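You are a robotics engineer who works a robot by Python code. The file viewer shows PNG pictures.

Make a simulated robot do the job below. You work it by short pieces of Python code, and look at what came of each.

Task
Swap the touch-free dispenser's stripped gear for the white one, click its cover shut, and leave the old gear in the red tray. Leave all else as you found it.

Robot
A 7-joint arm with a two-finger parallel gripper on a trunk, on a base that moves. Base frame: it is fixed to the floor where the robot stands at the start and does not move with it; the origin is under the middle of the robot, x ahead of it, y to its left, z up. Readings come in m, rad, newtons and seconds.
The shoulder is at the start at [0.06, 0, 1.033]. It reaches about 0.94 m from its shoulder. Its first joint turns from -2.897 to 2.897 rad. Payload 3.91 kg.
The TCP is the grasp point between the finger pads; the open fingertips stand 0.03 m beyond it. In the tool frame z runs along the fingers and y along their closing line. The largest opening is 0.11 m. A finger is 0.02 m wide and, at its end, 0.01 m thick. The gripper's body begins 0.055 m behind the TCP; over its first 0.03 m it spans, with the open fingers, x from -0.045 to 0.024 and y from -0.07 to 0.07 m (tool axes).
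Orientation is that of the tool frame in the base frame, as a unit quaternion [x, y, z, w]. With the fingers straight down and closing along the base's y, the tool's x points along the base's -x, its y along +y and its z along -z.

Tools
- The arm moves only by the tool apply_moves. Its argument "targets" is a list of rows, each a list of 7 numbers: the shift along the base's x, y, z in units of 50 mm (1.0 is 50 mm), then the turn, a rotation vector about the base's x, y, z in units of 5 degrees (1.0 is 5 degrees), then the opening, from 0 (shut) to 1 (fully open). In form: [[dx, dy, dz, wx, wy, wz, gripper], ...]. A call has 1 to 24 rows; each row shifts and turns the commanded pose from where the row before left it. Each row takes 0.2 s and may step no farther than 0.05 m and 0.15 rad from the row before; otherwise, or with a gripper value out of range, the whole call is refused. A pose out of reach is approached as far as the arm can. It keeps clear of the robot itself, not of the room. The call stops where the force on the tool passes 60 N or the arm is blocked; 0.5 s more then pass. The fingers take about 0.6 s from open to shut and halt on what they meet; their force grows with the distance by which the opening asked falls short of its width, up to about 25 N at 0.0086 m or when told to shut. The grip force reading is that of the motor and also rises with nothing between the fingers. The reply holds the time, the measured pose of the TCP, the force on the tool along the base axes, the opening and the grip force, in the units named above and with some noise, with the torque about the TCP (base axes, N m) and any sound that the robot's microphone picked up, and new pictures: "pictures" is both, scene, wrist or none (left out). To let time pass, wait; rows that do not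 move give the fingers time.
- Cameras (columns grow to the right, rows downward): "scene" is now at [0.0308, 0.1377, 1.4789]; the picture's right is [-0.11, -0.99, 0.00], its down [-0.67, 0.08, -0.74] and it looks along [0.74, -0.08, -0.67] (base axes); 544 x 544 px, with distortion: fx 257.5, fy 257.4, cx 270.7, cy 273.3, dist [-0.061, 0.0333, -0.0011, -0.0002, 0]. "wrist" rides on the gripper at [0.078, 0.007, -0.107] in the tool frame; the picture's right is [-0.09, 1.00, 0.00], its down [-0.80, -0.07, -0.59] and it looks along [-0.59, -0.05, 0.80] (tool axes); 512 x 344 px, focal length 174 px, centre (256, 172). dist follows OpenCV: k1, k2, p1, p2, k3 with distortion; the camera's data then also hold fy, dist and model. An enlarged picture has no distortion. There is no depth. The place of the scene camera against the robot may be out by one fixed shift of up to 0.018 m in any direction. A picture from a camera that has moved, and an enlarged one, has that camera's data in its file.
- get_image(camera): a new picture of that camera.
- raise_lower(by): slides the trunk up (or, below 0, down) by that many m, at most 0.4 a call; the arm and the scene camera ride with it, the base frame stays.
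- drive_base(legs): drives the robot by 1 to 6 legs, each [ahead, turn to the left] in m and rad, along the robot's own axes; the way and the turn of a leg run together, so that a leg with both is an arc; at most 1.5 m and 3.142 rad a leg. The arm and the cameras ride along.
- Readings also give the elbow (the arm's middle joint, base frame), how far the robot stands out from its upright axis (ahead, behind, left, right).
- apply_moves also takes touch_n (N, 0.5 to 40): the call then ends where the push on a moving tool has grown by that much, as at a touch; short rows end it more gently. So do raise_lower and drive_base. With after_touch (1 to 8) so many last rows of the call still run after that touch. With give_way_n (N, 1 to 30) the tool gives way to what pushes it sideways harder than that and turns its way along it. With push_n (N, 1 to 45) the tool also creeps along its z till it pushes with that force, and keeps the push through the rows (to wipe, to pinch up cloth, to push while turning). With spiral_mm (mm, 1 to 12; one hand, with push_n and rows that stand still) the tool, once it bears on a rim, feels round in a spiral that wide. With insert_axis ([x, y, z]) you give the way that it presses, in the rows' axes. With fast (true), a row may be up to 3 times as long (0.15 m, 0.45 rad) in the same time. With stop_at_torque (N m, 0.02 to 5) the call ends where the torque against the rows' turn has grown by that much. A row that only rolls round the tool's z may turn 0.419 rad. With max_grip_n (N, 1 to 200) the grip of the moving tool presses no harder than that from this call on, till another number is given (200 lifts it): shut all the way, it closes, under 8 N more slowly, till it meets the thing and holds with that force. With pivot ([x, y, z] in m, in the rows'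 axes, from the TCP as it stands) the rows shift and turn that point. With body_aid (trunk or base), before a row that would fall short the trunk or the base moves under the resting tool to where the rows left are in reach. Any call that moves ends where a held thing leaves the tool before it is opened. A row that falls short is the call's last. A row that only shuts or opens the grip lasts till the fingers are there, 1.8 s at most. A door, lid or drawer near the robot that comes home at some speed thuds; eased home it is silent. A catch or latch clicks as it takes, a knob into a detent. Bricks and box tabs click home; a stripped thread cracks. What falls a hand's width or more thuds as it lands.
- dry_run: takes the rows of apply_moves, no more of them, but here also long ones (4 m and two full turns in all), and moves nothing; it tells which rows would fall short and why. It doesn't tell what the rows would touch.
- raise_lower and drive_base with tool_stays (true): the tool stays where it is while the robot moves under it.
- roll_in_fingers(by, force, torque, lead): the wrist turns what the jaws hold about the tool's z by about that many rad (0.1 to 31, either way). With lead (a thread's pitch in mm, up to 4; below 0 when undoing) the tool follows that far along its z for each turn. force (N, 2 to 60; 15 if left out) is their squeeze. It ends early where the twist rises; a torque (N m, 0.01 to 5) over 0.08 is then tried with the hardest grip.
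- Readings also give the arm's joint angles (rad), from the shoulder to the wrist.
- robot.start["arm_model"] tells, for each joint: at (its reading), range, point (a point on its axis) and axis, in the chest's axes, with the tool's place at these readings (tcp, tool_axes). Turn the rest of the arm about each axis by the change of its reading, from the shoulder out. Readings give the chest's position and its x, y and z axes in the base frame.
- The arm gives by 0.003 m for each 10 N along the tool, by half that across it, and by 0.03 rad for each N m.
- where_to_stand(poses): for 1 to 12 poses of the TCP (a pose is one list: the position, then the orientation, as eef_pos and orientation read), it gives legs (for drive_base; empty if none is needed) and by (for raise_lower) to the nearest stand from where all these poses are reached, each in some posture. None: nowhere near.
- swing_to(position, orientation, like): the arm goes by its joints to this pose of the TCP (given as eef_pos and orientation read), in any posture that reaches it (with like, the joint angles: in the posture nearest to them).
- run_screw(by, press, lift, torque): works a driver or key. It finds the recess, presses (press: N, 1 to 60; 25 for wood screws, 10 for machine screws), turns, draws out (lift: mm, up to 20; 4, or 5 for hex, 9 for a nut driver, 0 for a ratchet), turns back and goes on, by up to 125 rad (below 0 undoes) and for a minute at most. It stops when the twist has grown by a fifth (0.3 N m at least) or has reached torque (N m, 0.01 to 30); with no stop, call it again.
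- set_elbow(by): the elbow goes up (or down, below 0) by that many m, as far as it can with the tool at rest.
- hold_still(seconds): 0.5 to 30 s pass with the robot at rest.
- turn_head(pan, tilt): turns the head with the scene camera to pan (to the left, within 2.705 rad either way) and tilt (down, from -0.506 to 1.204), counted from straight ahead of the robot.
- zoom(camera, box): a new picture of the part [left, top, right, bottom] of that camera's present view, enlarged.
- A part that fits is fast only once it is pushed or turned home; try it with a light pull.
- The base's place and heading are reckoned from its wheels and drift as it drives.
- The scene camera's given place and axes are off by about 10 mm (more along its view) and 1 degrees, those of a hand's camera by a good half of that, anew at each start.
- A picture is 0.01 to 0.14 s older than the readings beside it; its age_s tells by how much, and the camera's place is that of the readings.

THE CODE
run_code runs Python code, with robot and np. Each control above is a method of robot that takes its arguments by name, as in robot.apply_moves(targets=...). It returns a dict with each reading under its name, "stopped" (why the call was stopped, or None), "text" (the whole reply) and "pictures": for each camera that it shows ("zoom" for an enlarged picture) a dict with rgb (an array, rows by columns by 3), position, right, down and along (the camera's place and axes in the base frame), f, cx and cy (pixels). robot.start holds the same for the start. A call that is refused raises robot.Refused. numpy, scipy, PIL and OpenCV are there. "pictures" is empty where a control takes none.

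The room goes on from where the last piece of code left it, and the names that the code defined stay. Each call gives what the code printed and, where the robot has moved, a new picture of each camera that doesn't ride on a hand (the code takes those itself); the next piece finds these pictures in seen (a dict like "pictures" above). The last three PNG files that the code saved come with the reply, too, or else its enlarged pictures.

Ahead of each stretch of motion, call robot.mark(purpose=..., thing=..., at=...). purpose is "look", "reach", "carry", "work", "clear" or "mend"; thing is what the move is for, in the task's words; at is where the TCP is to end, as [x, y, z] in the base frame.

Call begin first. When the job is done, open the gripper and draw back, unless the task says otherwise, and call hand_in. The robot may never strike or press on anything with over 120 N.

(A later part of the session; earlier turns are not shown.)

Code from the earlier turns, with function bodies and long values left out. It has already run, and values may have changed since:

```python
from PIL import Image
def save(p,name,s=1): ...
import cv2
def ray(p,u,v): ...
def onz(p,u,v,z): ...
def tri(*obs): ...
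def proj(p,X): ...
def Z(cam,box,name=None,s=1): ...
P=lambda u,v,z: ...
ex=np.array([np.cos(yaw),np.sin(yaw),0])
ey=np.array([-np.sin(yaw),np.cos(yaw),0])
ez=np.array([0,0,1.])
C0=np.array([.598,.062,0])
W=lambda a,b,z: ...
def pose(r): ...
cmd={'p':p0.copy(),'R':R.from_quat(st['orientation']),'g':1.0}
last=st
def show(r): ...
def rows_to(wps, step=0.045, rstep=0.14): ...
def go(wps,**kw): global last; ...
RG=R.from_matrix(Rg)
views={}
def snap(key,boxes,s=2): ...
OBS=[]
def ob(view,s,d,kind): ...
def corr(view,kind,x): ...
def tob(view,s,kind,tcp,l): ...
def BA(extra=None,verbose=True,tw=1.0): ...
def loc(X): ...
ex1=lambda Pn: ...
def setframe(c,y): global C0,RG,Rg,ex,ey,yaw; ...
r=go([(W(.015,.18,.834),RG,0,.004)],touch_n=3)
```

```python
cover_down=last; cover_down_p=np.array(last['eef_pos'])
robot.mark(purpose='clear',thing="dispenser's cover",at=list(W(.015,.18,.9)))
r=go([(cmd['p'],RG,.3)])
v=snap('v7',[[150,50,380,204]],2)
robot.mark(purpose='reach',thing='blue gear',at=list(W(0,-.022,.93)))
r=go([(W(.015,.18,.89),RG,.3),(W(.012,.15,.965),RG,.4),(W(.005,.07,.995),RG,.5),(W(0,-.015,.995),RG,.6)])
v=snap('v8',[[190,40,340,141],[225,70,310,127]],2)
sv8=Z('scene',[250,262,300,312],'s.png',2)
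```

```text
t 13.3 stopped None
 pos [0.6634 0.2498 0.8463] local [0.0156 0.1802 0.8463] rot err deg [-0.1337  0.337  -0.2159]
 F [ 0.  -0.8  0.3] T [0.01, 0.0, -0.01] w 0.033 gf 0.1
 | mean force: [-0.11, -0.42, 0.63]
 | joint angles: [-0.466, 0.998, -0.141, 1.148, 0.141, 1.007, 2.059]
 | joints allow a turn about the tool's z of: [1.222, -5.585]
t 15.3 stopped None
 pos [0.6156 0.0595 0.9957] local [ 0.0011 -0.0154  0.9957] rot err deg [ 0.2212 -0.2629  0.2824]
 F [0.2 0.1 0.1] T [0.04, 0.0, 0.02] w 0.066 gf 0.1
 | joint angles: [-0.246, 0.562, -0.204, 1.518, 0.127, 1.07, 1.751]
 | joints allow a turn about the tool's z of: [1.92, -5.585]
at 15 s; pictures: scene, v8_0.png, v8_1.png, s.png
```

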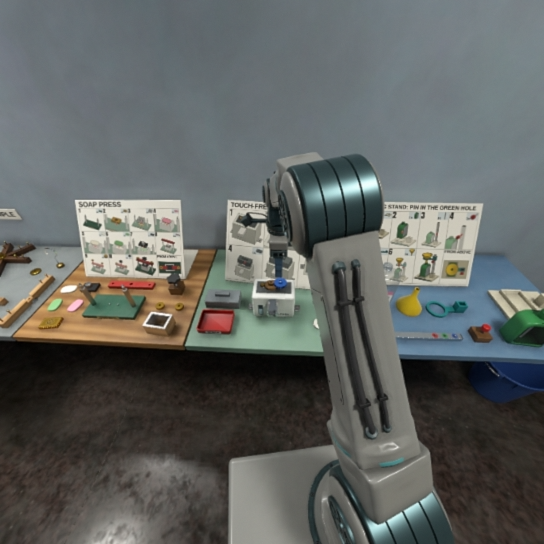

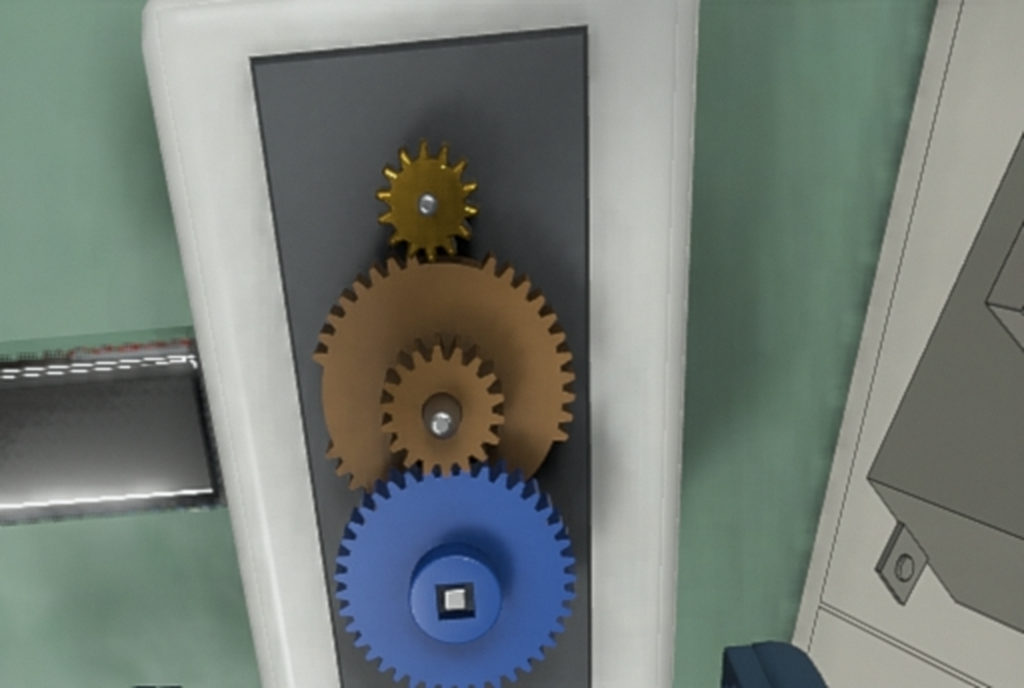

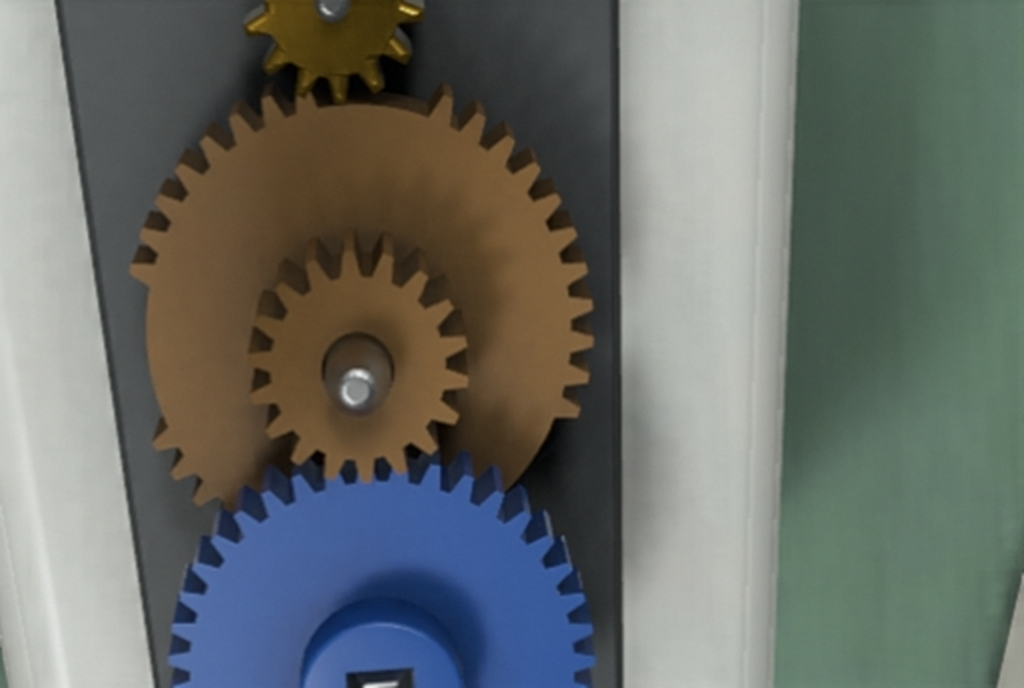

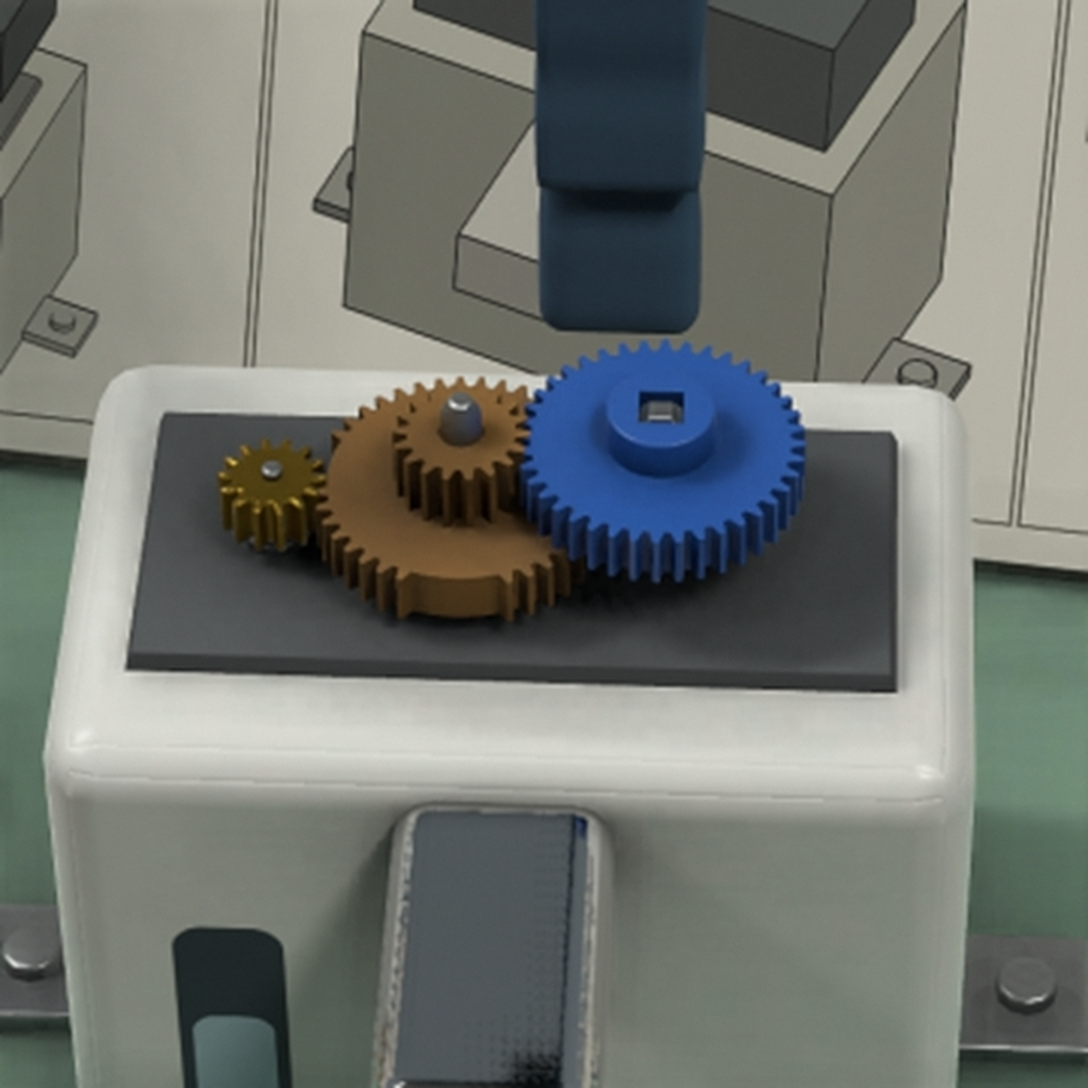

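```python
p=Z('wrist',[214,98,300,156],'a.png',2);p['tcp']=pose(last);views['v8'].append(p)
a,b,c=views['v8']
ob(a,2,{'brass':(427,205),'hub':(455.5,600),'plFL':(251,57)},'w')
ob(b,2,{'pin':(355,390),'pinbase':(358,373)},'w')
ob(sv8,2,{'brass':(271,467),'hub':(661,407),'pin':(459,402),'pinbase':(460,431),'plFL':(126,668)},'s')
tob(sv8,2,'s',b['tcp'],[((620,331),(0,-.033-.008,.03))])
OBS[:]=[o for o in OBS if o[4]!='cBLb']
ex2=lambda Pn:ex1(Pn)+[(Pn['cFLb'][2]-Pn['tFL'][2]-.1005)/.002,(Pn['cFLb'][2]-Pn['plFL'][2])/.0005]
xc,Pn=BA(ex2,tw=.7)
```

```text
cam [-0.0026 -0.0003  0.0001  0.009  -0.005  -0.0071  0.0132 -0.0009 -0.0015
  0.0217  0.0114  0.002 ] cost 28.080210669302573
tool res [ 1.1362  0.3011  1.2235  1.2417 -0.3089  0.5271 -0.6362  1.2309  0.2968
 -1.0187  0.4484 -0.2581 -1.0276 -0.8983 -0.7155 -0.688  -0.6054 -0.5429
 -0.9569 -0.598  -0.5836 -0.7725 -0.4968 -0.7405]
bd1 [ 0.7332 -0.0441  0.8523] [ 0.1347 -0.0974  0.8523]
bd2 [0.7469 0.0909 0.8075] [0.1251 0.038  0.8075]
bd3 [0.7141 0.0121 0.788 ] [ 0.1062 -0.0453  0.788 ]
bd4 [0.741  0.0074 0.8403] [ 0.1335 -0.0453  0.8403]
brass [0.6234 0.1092 0.8948] [0.0003 0.0349 0.8948]
cBL [0.656  0.1286 0.913 ] [0.029  0.0595 0.913 ]
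cBR [0.6359 0.0115 0.913 ] [ 0.0292 -0.0593  0.913 ]
cFL [0.5989 0.1386 0.913 ] [-0.0289  0.0596  0.913 ]
cFLb [0.5989 0.139  0.8781] [-0.029   0.06    0.8781]
cFR [0.5788 0.0216 0.9131] [-0.0288 -0.0591  0.9131]
gear [ 0.5245 -0.0643  0.7971] [-0.0676 -0.153   0.7971]
hub [0.6137 0.0526 0.91  ] [ 0.0004 -0.0226  0.91  ]
pin [0.6184 0.0813 0.9099] [0.0001 0.0065 0.9099]
pinbase [0.6186 0.0811 0.9038] [0.0003 0.0064 0.9038]
plFL [0.6012 0.1336 0.8782] [-0.0258  0.0551  0.8782]
scL [0.6304 0.1551 0.7844] [-0.0008  0.0812  0.7844]
scR [ 0.6012 -0.0034  0.7844] [-0.0023 -0.0798  0.7844]
tFL [0.5003 0.3668 0.7756] [-0.1651  0.2676  0.7756]
tFR [ 0.4092 -0.1627  0.7757] [-0.1643 -0.2697  0.7757]
trBR [0.6006 0.2114 0.8015] [-0.0397  0.1316  0.8015]
trFL [0.5419 0.3306 0.7972] [-0.1179  0.2391  0.7972]
at 15 s; pictures: a.png
```

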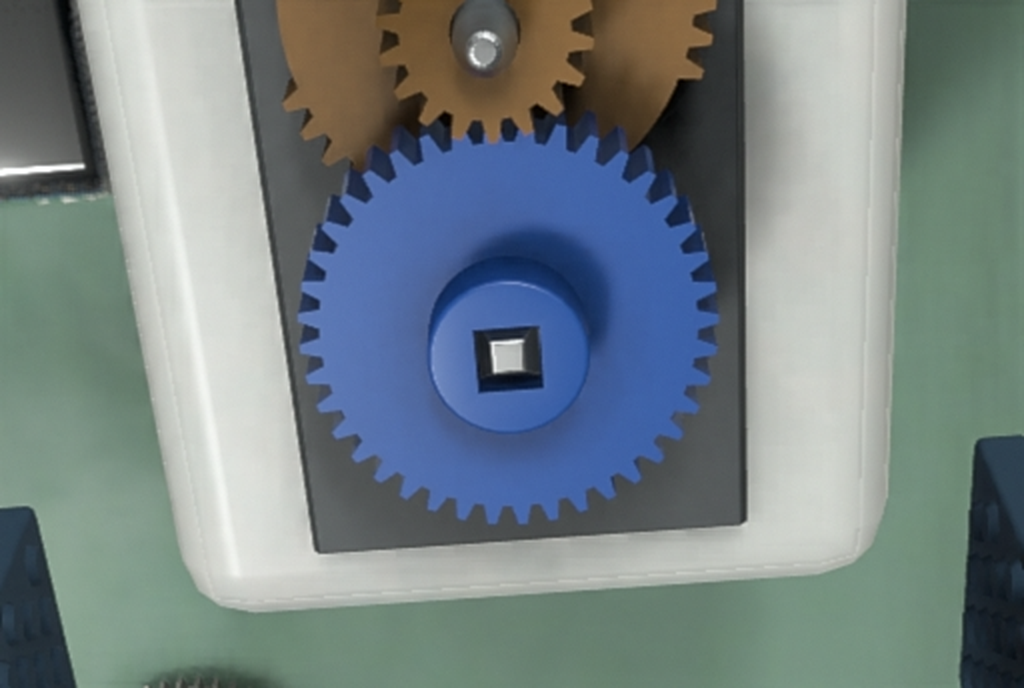

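```python
def rect(view,kind,c,z,half,n=800):
    # top-down: right = -y', up = +x' ; c=(x',y')
    q=corr(view,kind,xc);t=(np.arange(n)+.5)/n*2*half-half
    U,V=np.meshgrid(t,t)
    X=C0+(c[0]-V.reshape(-1,1))*ex+(c[1]-U.reshape(-1,1))*ey+z*ez
    uv=proj(q,X).reshape(n,n,2).astype(np.float32)
    return cv2.remap(view['rgb'],uv[...,0]-.5,uv[...,1]-.5,cv2.INTER_CUBIC)
def marks(im,half,radii):
    im=im.copy();n=im.shape[0]
    for r_ in radii: cv2.circle(im,(n//2,n//2),int(round(r_/half*n/2)),(255,0,0),1)
    cv2.line(im,(n//2,0),(n//2,n),(0,255,0),1);cv2.line(im,(0,n//2),(n,n//2),(0,255,0),1);return im
def sv_(name,*ims): Image.fromarray(np.hstack(ims)).save(name)
a,b,c=views['v8']
sv_('a.png',marks(rect(c,'w',(.0003,-.0226),.903,.026,700),.026,[.021]),marks(rect(sv8,'s',(.0003,-.0226),.903,.026,700),.026,[.021]))
sv_('b.png',marks(rect(a,'w',(.0003,.0064),.8925,.04,700),.04,[.022]),marks(rect(sv8,'s',(.0003,.0064),.8925,.04,700),.04,[.022]))
sv_('c.png',marks(rect(b,'w',(.0003,.0064),.9038,.016,700),.016,[.01,.003]),marks(rect(c,'w',(.0003,-.0226),.910,.016,700),.016,[.008,.003]))
```

```text
at 15 s; pictures: a.png, b.png, c.png
```

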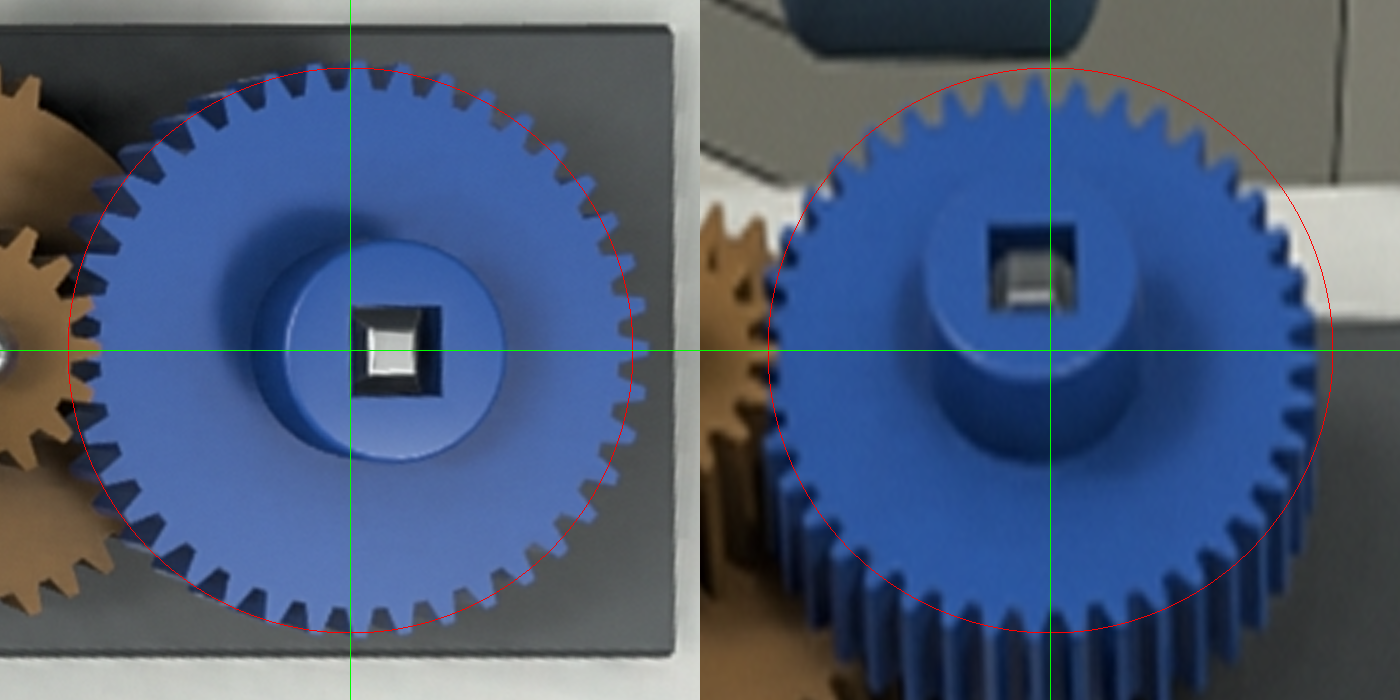

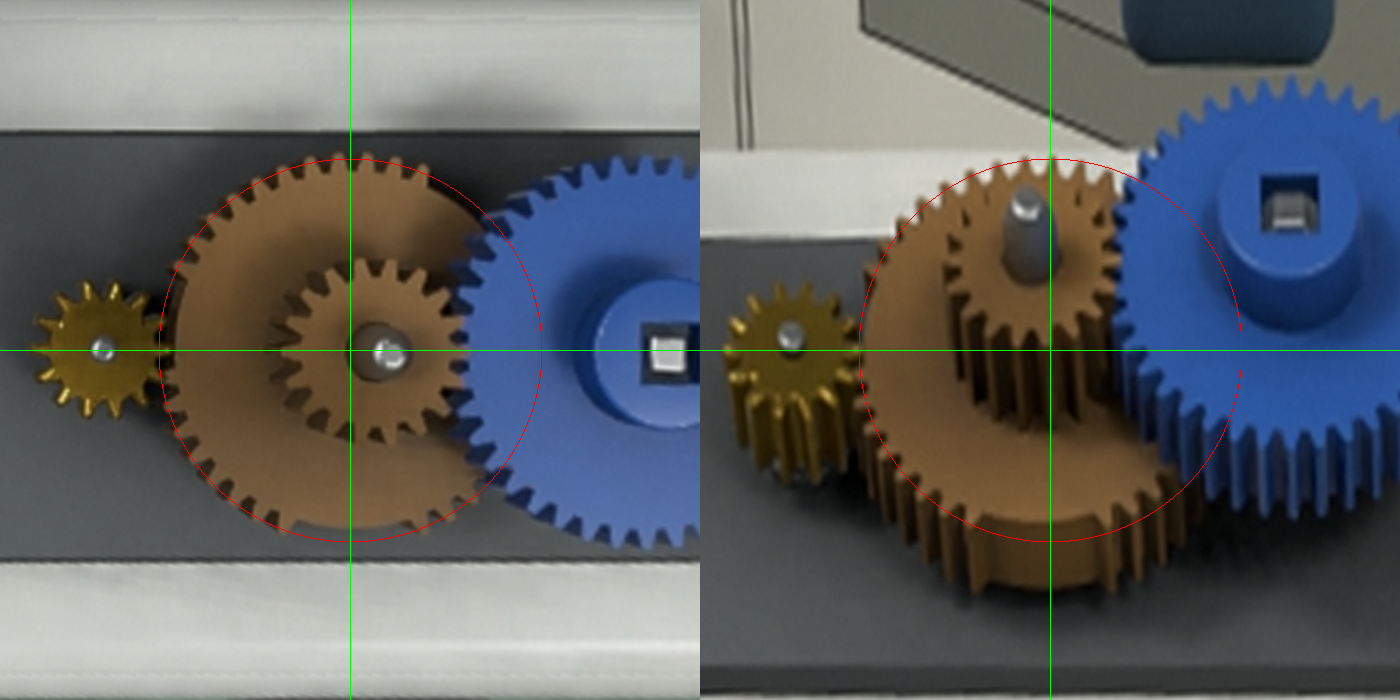

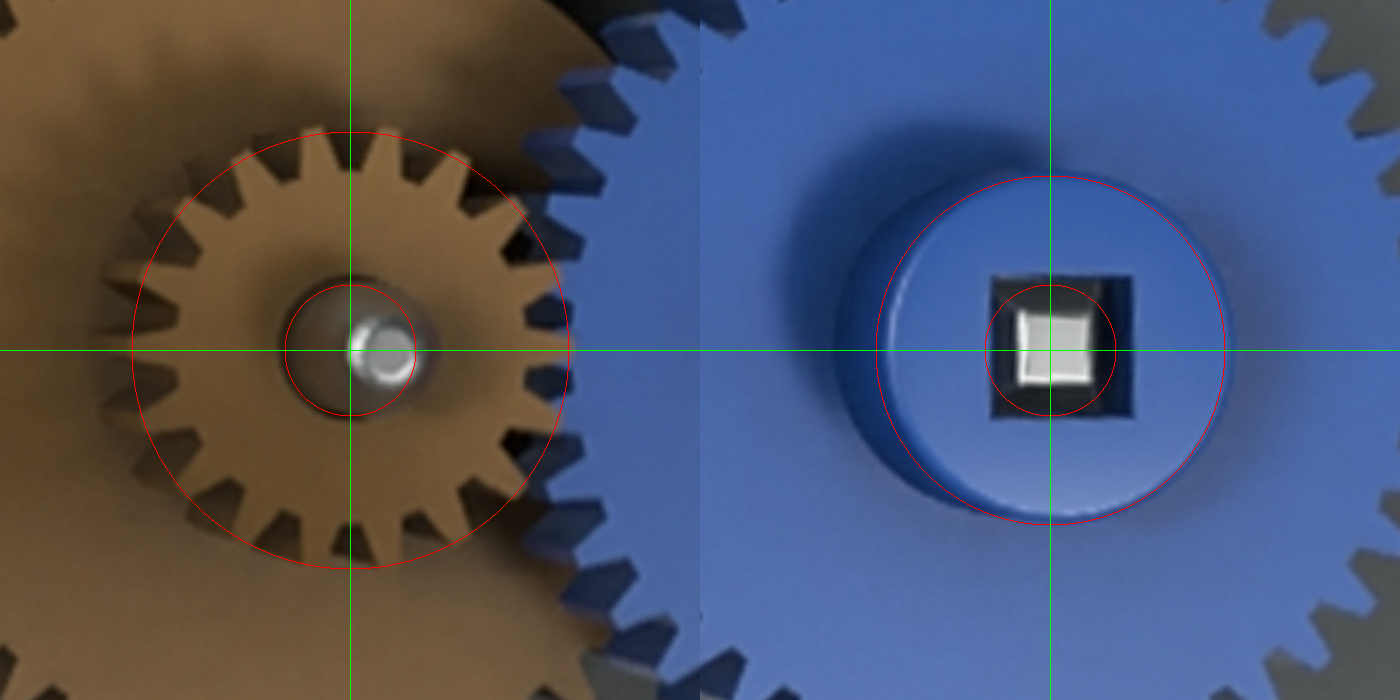

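```python
from scipy.optimize import minimize
from scipy.ndimage import map_coordinates, gaussian_filter
ex3=lambda Pn:ex2(Pn)+[(Pn['cFL'][2]-.9168)/.0007]
xc,Pn=BA(ex3,tw=.7)
def outline(N,m=1.,tipw=.85,rootw=1.95,ded=1.25):
    rt=(N/2+1)*m*1e-3;rr=(N/2-ded)*m*1e-3;a=tipw*m*1e-3/2/rt;b=rootw*m*1e-3/2/rr;p=2*np.pi/N
    V=[]
    for k in range(N):
        for r_,t in((rr,-b),(rt,-a),(rt,a),(rr,b)): V.append((r_*np.cos(k*p+t),r_*np.sin(k*p+t)))
    V=np.array(V);E=np.roll(V,-1,0)-V;pts=[];nr=[]
    for v_,e in zip(V,E):
        L=np.linalg.norm(e);n=max(2,int(L/.0004))
        for t in (np.arange(n)+.5)/n: pts.append(v_+t*e);nr.append([e[1]/L,-e[0]/L])
    return np.array(pts),np.array(nr),V
def L2W(xy,z): xy=np.atleast_2d(xy);return C0+xy[:,:1]*ex+xy[:,1:2]*ey+z*ez
def rot2(a): return np.array([[np.cos(a),-np.sin(a)],[np.sin(a),np.cos(a)]])
def gearfit(view,kind,N,c,z,freez=True,sector=None,m=1.,name=None,ph0=None,search=.001,ded=1.25):
    # phase: angle of a tooth from +x', counter-clockwise seen from above
    q=corr(view,kind,xc);pts,nr,V=outline(N,m,ded=ded);im=gaussian_filter(view['rgb'].astype(float),(.8,.8,0))
    def samp(X):
        uv=proj(q,X)-.5;return np.stack([map_coordinates(im[...,k],[uv[:,1],uv[:,0]],order=1,mode='nearest') for k in range(3)],1)
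    def sc(p,d=.00025):
        Rr=rot2(p[3]);P_=pts@Rr.T;n_=nr@Rr.T
        if sector is not None:
            w=sector(np.degrees(np.arctan2(P_[:,1],P_[:,0]))%360);P_=P_[w];n_=n_[w]
        P_=P_+p[:2]
        g=np.linalg.norm(samp(L2W(P_+d*n_,p[2]))-samp(L2W(P_-d*n_,p[2])),axis=1)
        return -np.mean(np.sqrt(g+4))
    best=[]
    phs=np.arange(8)/8*2*np.pi/N if ph0 is None else [np.radians(ph0)]
    g_=np.arange(-search,search+1e-9,.0005)
    for ph in phs:
        for dx in g_:
            for dy in g_:
                p=np.array([c[0]+dx,c[1]+dy,z,ph]);best.append((sc(p,.0004),p))
    best.sort(key=lambda t:t[0]);res=[]
    o=loc(q['position'])
    for s_,p in best[:4]:
        def un(u):
            dz=u[2]*.002 if freez else 0
            return p+np.array([u[0]*.0003+dz*(o[0]-p[0])/(o[2]-p[2]),u[1]*.0003+dz*(o[1]-p[1])/(o[2]-p[2]),dz,u[3]*.6/N])
        so=minimize(lambda u:sc(un(u)),np.zeros(4),method='Nelder-Mead',options=dict(initial_simplex=np.vstack([np.zeros(4),np.eye(4)]),xatol=.02,fatol=1e-4))
        res.append((so.fun,un(so.x)))
    s_,p=min(res,key=lambda t:t[0]);pit=360/N
    ph=(np.degrees(p[3])+pit/2)%pit-pit/2
    print(f'N={N} score {-s_:.2f} centre {p[0]*1e3:.2f},{p[1]*1e3:.2f} z {p[2]*1e3:.2f} phase {ph:.2f}')
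    if name:
        big=cv2.resize(view['rgb'],None,fx=2,fy=2,interpolation=cv2.INTER_CUBIC)
        uv=proj(q,L2W(V@rot2(p[3]).T+p[:2],p[2]))*2-.5
        cv2.polylines(big,[np.round(uv*16).astype(np.int32)],True,(255,0,0),1,cv2.LINE_AA,4);Image.fromarray(big).save(name)
    return np.array([p[0],p[1],p[2],ph])
a,b,c=views['v8']
for N in (39,40,41,42): gearfit(c,'w',N,(0,-.0215),.906,name='a.png' if N==40 else None)
for N in (41,42,43): gearfit(a,'w',N,(0,.0072),.8955,name='b.png' if N==42 else None)
gearfit(b,'w',18,(0,.0072),.907,name='c.png')
for N in (13,14,15): gearfit(a,'w',N,(0,.0355),.8955)
```

```text
cam [-0.002  -0.0006 -0.0018  0.008  -0.0052 -0.0072  0.0122 -0.0002  0.0014
  0.0219  0.0112  0.0019] cost 31.86453940839916
big w bd2 [-1.515  -0.1138]
big w cFL [0.505  1.5936]
tool res [ 1.7953  0.082   1.8202  0.8865 -0.7171  0.3485 -1.0144  0.8925  0.6695
 -1.2234  0.7856 -0.6003 -1.1193 -1.0841 -0.7999 -1.0269 -0.4344 -0.0039
 -0.738  -0.0685 -0.359  -0.2797 -0.294  -0.2252]
bd1 [ 0.7334 -0.0435  0.8542] [ 0.1347 -0.0968  0.8542]
bd2 [0.7471 0.0915 0.8094] [0.1251 0.0386 0.8094]
bd3 [0.7143 0.0127 0.79  ] [ 0.1063 -0.0447  0.79  ]
bd4 [0.7411 0.008  0.8423] [ 0.1335 -0.0447  0.8423]
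brass [0.6235 0.1099 0.8968] [0.0002 0.0355 0.8968]
cBL [0.6559 0.1293 0.9157] [0.0288 0.0602 0.9157]
cBR [0.6358 0.0124 0.9157] [ 0.029  -0.0584  0.9157]
cFL [0.5991 0.1392 0.9158] [-0.0288  0.0603  0.9158]
cFLb [0.599  0.1397 0.8801] [-0.0291  0.0607  0.8801]
cFR [0.5789 0.0225 0.9157] [-0.0288 -0.0582  0.9157]
gear [ 0.5245 -0.064   0.7984] [-0.0675 -0.1527  0.7984]
hub [0.6137 0.0532 0.912 ] [ 0.0003 -0.022   0.912 ]
pin [0.6185 0.0819 0.912 ] [0.     0.0071 0.912 ]
pinbase [0.6186 0.0818 0.9059] [0.0002 0.007  0.9059]
plFL [0.6013 0.1342 0.8801] [-0.0259  0.0557  0.8801]
scL [0.6305 0.1557 0.786 ] [-0.0007  0.0819  0.786 ]
scR [ 0.6013 -0.0029  0.786 ] [-0.0024 -0.0794  0.786 ]
tFL [0.5002 0.368  0.7774] [-0.1654  0.2688  0.7774]
tFR [ 0.4088 -0.1625  0.7774] [-0.1647 -0.2696  0.7774]
trBR [0.6007 0.2123 0.8031] [-0.0397  0.1325  0.8031]
trFL [0.542  0.3317 0.799 ] [-0.1181  0.2402  0.799 ]
N=39 score 6.65 centre 0.53,-19.18 z 912.14 phase -2.26
N=40 score 8.59 centre 0.46,-20.60 z 910.13 phase 0.05
N=41 score 6.48 centre 0.63,-21.77 z 908.59 phase 2.76
N=42 score 5.75 centre -0.63,-20.86 z 908.00 phase -1.33
N=41 score 4.98 centre 0.73,9.18 z 902.65 phase 2.78
N=42 score 5.21 centre 0.48,8.20 z 900.78 phase -4.19
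N=43 score 4.84 centre 0.17,7.15 z 898.41 phase -2.61
N=18 score 8.38 centre 0.51,8.37 z 911.22 phase -9.96
N=13 score 5.63 centre 0.46,35.38 z 901.44 phase -6.74
N=14 score 6.22 centre 0.15,35.00 z 891.55 phase -12.67
N=15 score 5.55 centre -0.22,33.39 z 882.19 phase -6.35
at 15 s; pictures: a.png, b.png, c.png
```

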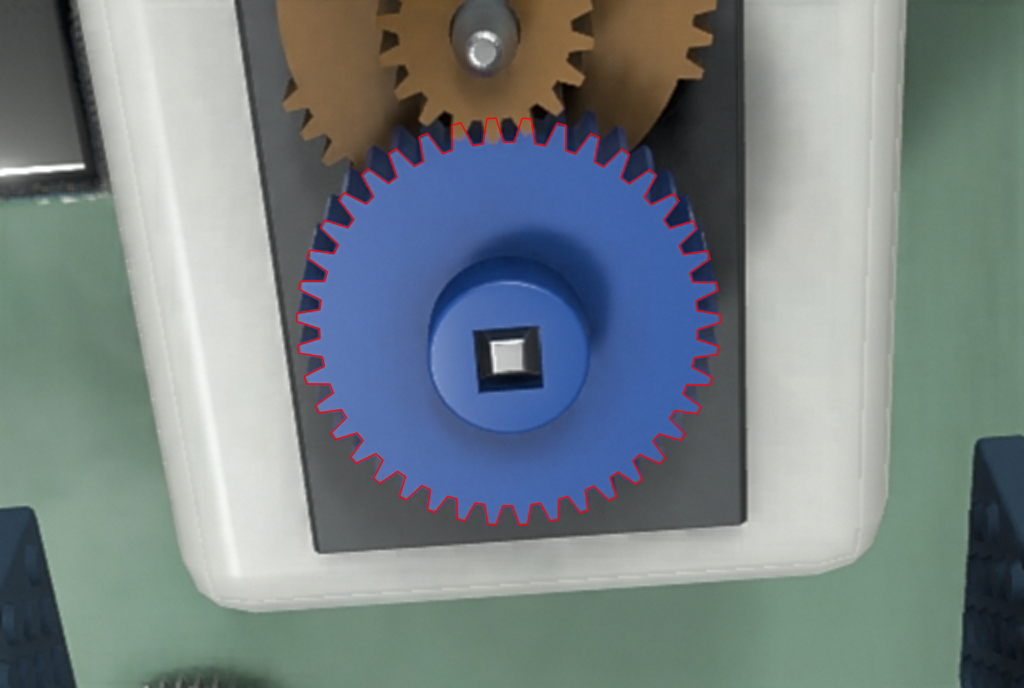

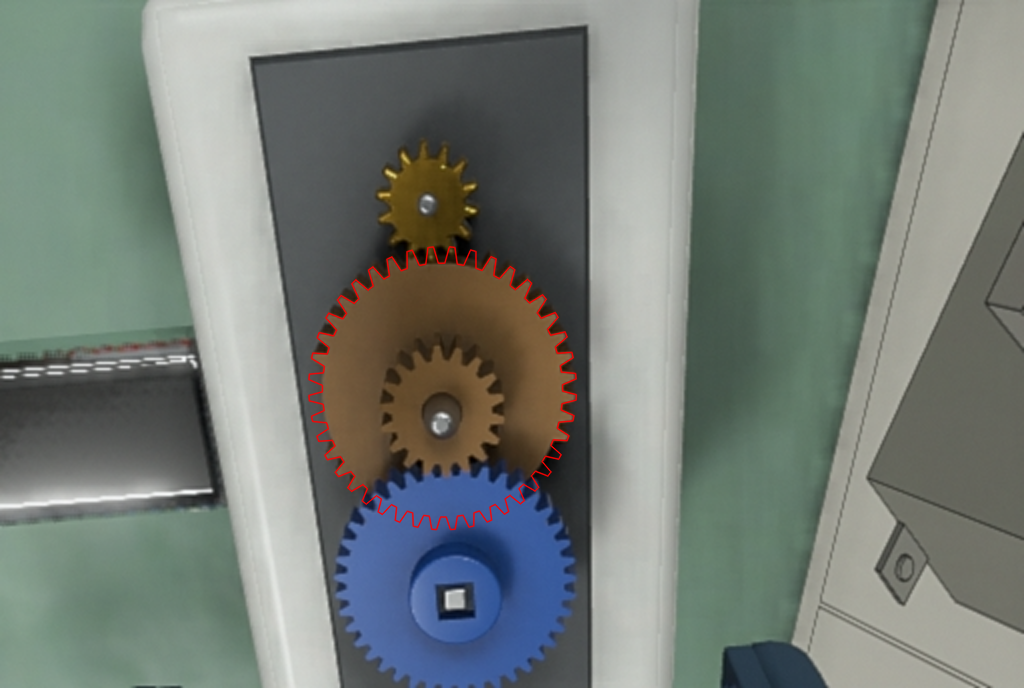

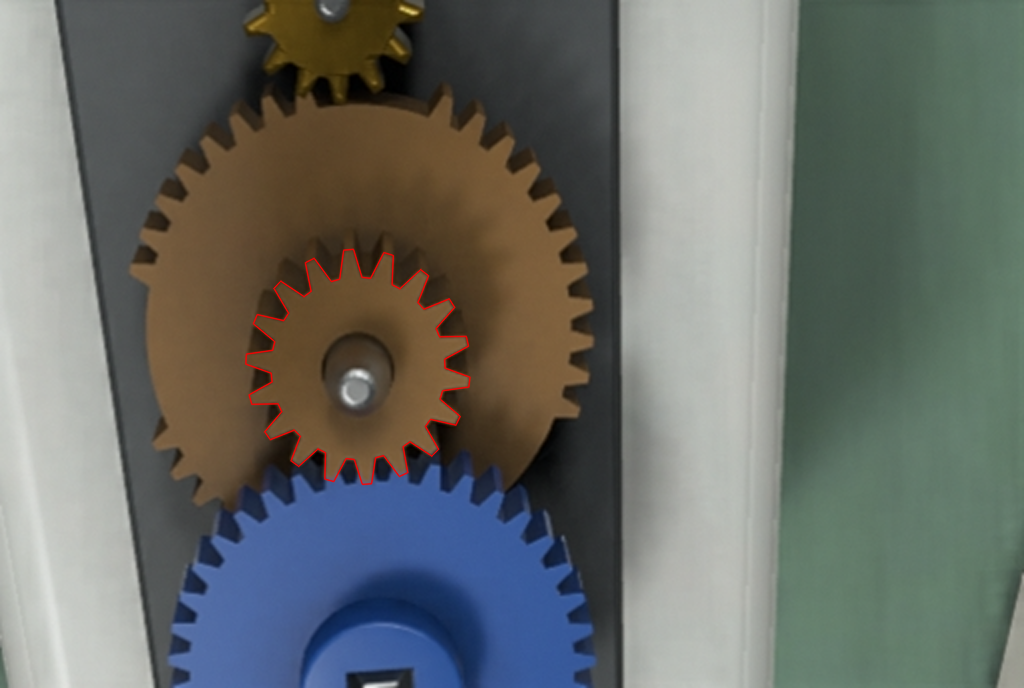

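```python
r=go([(W(0,-.0218,.945),RG,.53),(W(0,-.0218,.9285),RG,.52,.008)],touch_n=3)
v=snap('v9',[[205,118,305,185],[190,70,330,164]],2)
sv9=Z('scene',[250,262,300,312],'s.png',2)
gb=gearfit(v[0],'w',40,(0,-.0218),.9055,freez=False,sector=lambda a:((a>35)&(a<145))|((a>215)&(a<325)))
```

```text
t 18.4 stopped None
 pos [0.6126 0.0517 0.9291] local [-0.0006 -0.0236  0.9291] rot err deg [ 0.2351 -0.1015  0.2824]
 F [ 0.  -0.6  0.6] T [-0.02, 0.0, -0.01] w 0.0583 gf 0.0
 | joint angles: [-0.229, 0.641, -0.194, 1.597, 0.15, 0.916, 1.721]
 | joints allow a turn about the tool's z of: [1.92, -5.585]
N=40 score 5.34 centre -0.81,-19.56 z 905.50 phase -4.46
at 18 s; pictures: scene, v9_0.png, v9_1.png, s.png
```

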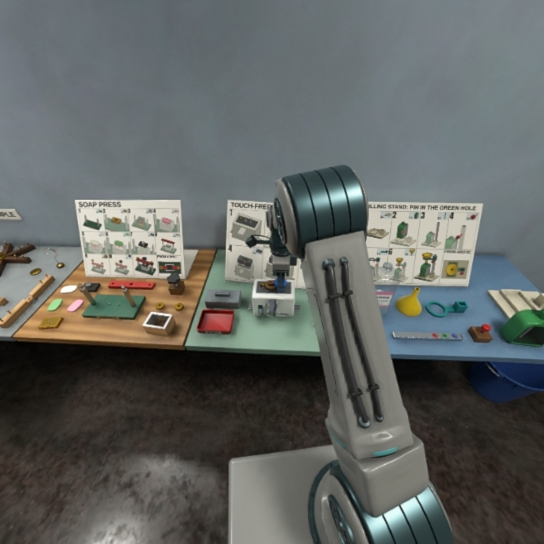

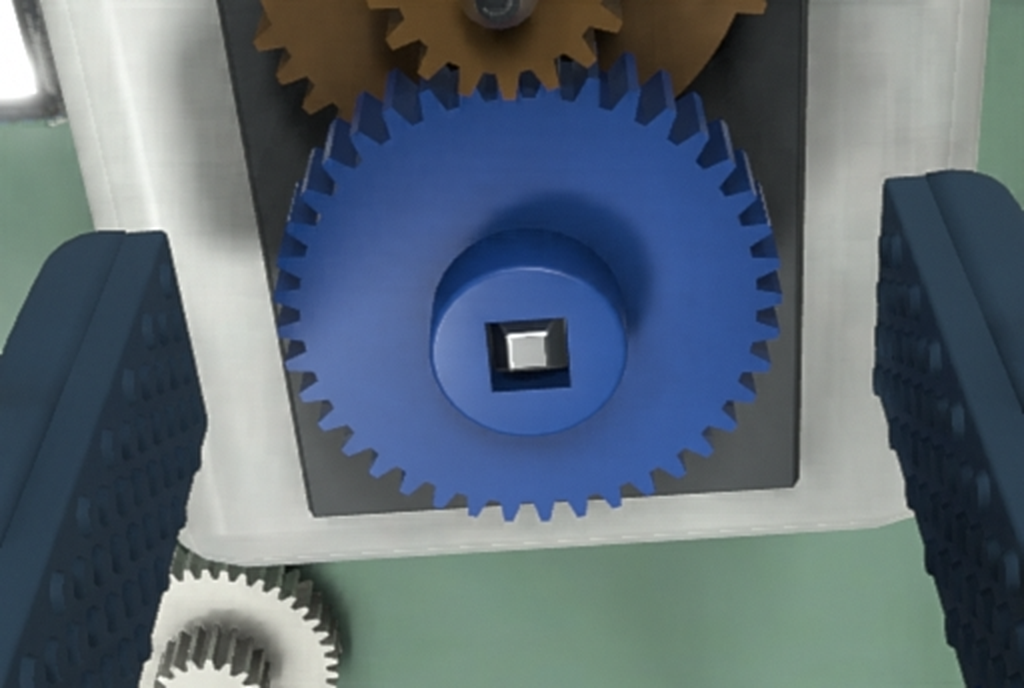

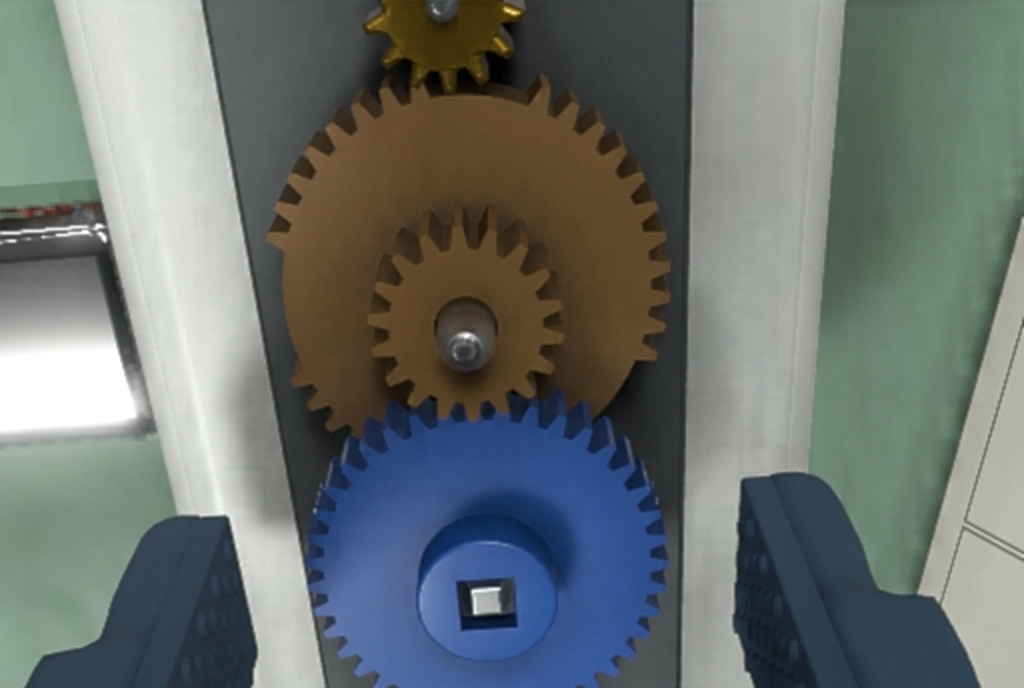

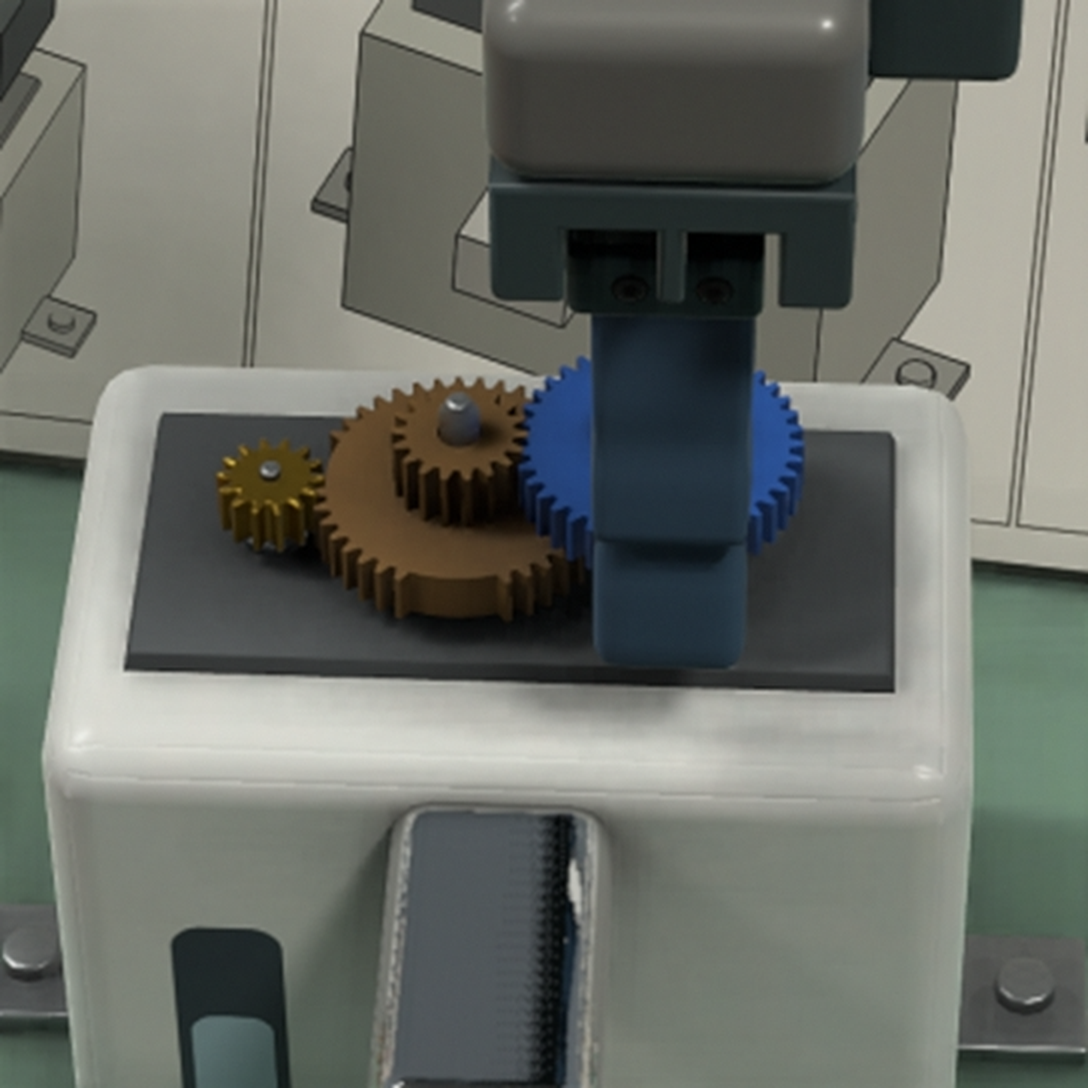

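```python
a,b=views['v9']
ob(a,2,{'hub':(528.5,354.5),'plFR':(311,516),'plBR':(799,486)},'w')
ob(b,2,{'pin':(464,351)},'w')
ob(views['v8'][2],2,{'plFR':(315,553),'plBR':(746,523)},'w')
ob(sv8,2,{'plFR':(896,674),'plBR':(893,432)},'s')
tob(sv9,2,'s',b['tcp'],[((668,666),(0,-.029-.008,.03))])
xc,Pn=BA(ex3,tw=.7)
for z in (.904,.906,.908,.910): gearfit(a,'w',40,(0,-.0218),z,freez=False,ph0=0,search=.002,name='a.png' if z==.906 else None)
for z in (.904,.906,.908,.910): gearfit(views['v8'][2],'w',40,(0,-.0218),z,freez=False,ph0=0,search=.002)
gearfit(a,'w',40,(0,-.0218),.908,ph0=0,search=.002,name='b.png')
```

```text
cam [-0.0023 -0.0005 -0.0024  0.0075 -0.0017 -0.0058  0.0103 -0.0002  0.0021
  0.0232  0.0104  0.0012] cost 52.65970308626277
big s scR [0.0936 1.5505]
big w bd2 [-1.7348 -0.0997]
big w hub [ 0.2961 -2.151 ]
big w pin [ 0.366 -2.536]
big w hub [-0.2196  1.6692]
big w plFR [-0.3     1.9723]
big w plBR [-0.4743  1.5624]
big w pin [-0.284   2.0621]
big w plFR [ 0.5593 -2.239 ]
big w plBR [ 0.4493 -2.2259]
tool res [ 1.8472  0.1138  1.8653  0.9125 -0.9044  0.2739 -1.1567  0.8136  0.6529
 -1.2207  0.776  -0.6032 -1.2416 -1.126  -0.8921 -1.075  -0.4554 -0.1465
 -0.7149 -0.1905 -0.3121 -0.4189 -0.2781 -0.3646  0.1874 -0.659 ]
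bd1 [ 0.7336 -0.0434  0.8541] [ 0.1349 -0.0967  0.8541]
bd2 [0.7467 0.0923 0.8117] [0.1246 0.0393 0.8117]
bd3 [0.7141 0.0138 0.7915] [ 0.106  -0.0437  0.7915]
bd4 [0.7409 0.0088 0.8434] [ 0.1332 -0.044   0.8434]
brass [0.6237 0.1101 0.8962] [0.0004 0.0358 0.8962]
cBL [0.6562 0.1295 0.9157] [0.0291 0.0605 0.9157]
cBR [0.6359 0.0126 0.9157] [ 0.0291 -0.0582  0.9157]
cFL [0.5993 0.1396 0.9158] [-0.0287  0.0606  0.9158]
cFLb [0.599  0.14   0.8795] [-0.0291  0.061   0.8795]
cFR [0.579  0.0228 0.9157] [-0.0288 -0.0579  0.9157]
gear [ 0.5245 -0.0638  0.7971] [-0.0676 -0.1525  0.7971]
hub [0.6141 0.0533 0.9097] [ 0.0006 -0.0218  0.9097]
pin [0.619  0.0824 0.9098] [0.0005 0.0077 0.9098]
pinbase [0.6188 0.0819 0.9053] [0.0004 0.0072 0.9053]
plBR [0.6339 0.0145 0.8806] [ 0.0268 -0.0567  0.8806]
plFL [0.6014 0.1347 0.8795] [-0.0258  0.0562  0.8795]
plFR [0.5825 0.0239 0.8817] [-0.0254 -0.0562  0.8817]
scL [0.6311 0.1566 0.7851] [-0.0003  0.0828  0.7851]
scR [ 0.6009 -0.003   0.7851] [-0.0027 -0.0795  0.7851]
tFL [0.5006 0.3692 0.7764] [-0.1652  0.27    0.7764]
tFR [ 0.4081 -0.1625  0.7765] [-0.1654 -0.2696  0.7765]
trBR [0.6013 0.213  0.8017] [-0.0393  0.1334  0.8017]
trFL [0.5426 0.3329 0.7977] [-0.1177  0.2415  0.7977]
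N=40 score 5.66 centre 0.80,-20.54 z 904.00 phase 0.03
N=40 score 7.08 centre 0.89,-19.39 z 906.00 phase 0.01
N=40 score 7.66 centre 0.97,-18.29 z 908.00 phase 0.01
N=40 score 3.88 centre -0.82,-19.59 z 910.00 phase -0.01
N=40 score 5.81 centre 0.35,-22.77 z 904.00 phase -0.02
N=40 score 6.92 centre 0.42,-21.96 z 906.00 phase -0.01
N=40 score 8.02 centre 0.49,-21.20 z 908.00 phase -0.03
N=40 score 8.57 centre 0.56,-20.42 z 910.00 phase -0.03
N=40 score 7.68 centre 0.96,-18.41 z 907.78 phase 0.01
at 18 s; pictures: a.png, b.png
```

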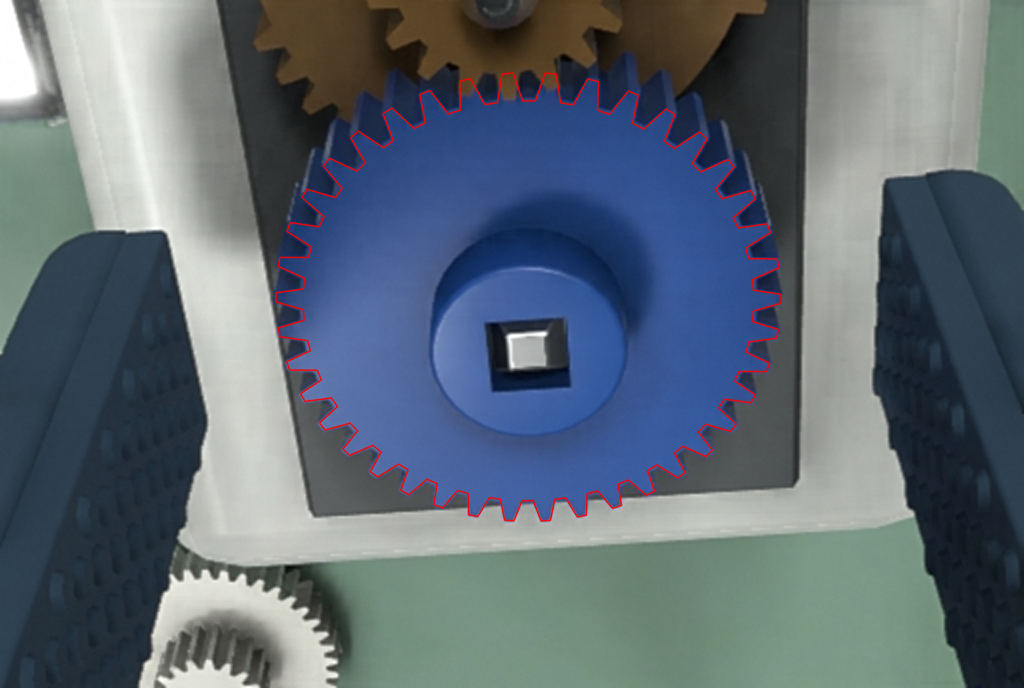

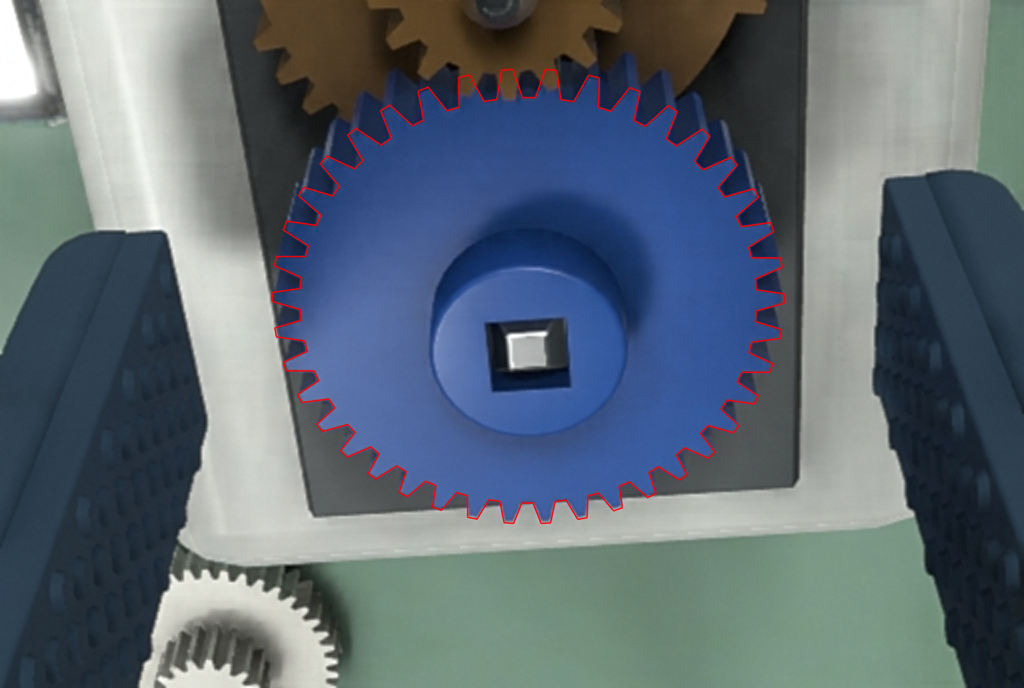

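```python
tgt=W(.0006,-.0205,.9265)
r=go([(tgt,RG,.47),(tgt,RG,.44),(tgt,RG,.42),(tgt,RG,0)])
blue_grip=r;blue_cmd=cmd['p'].copy()
v=snap('v10',[[205,118,305,185],[190,70,330,164]],2)
sv10=Z('scene',[250,262,300,312],'s.png',2)
```

```text
t 19.8 stopped None
 pos [0.613  0.0547 0.9258] local [-0.0007 -0.0206  0.9258] rot err deg [ 0.0737 -0.0876  0.2824]
 F [-0.4 -0.1  0.3] T [-0.03, -0.01, 0.03] w 0.038 gf 25.1
 | mean force: [-0.63, 0.02, 0.22]
 | joint angles: [-0.232, 0.646, -0.194, 1.593, 0.152, 0.916, 1.723]
 | joints allow a turn about the tool's z of: [1.92, -5.585]
at 20 s; pictures: scene, v10_0.png, v10_1.png, s.png
```

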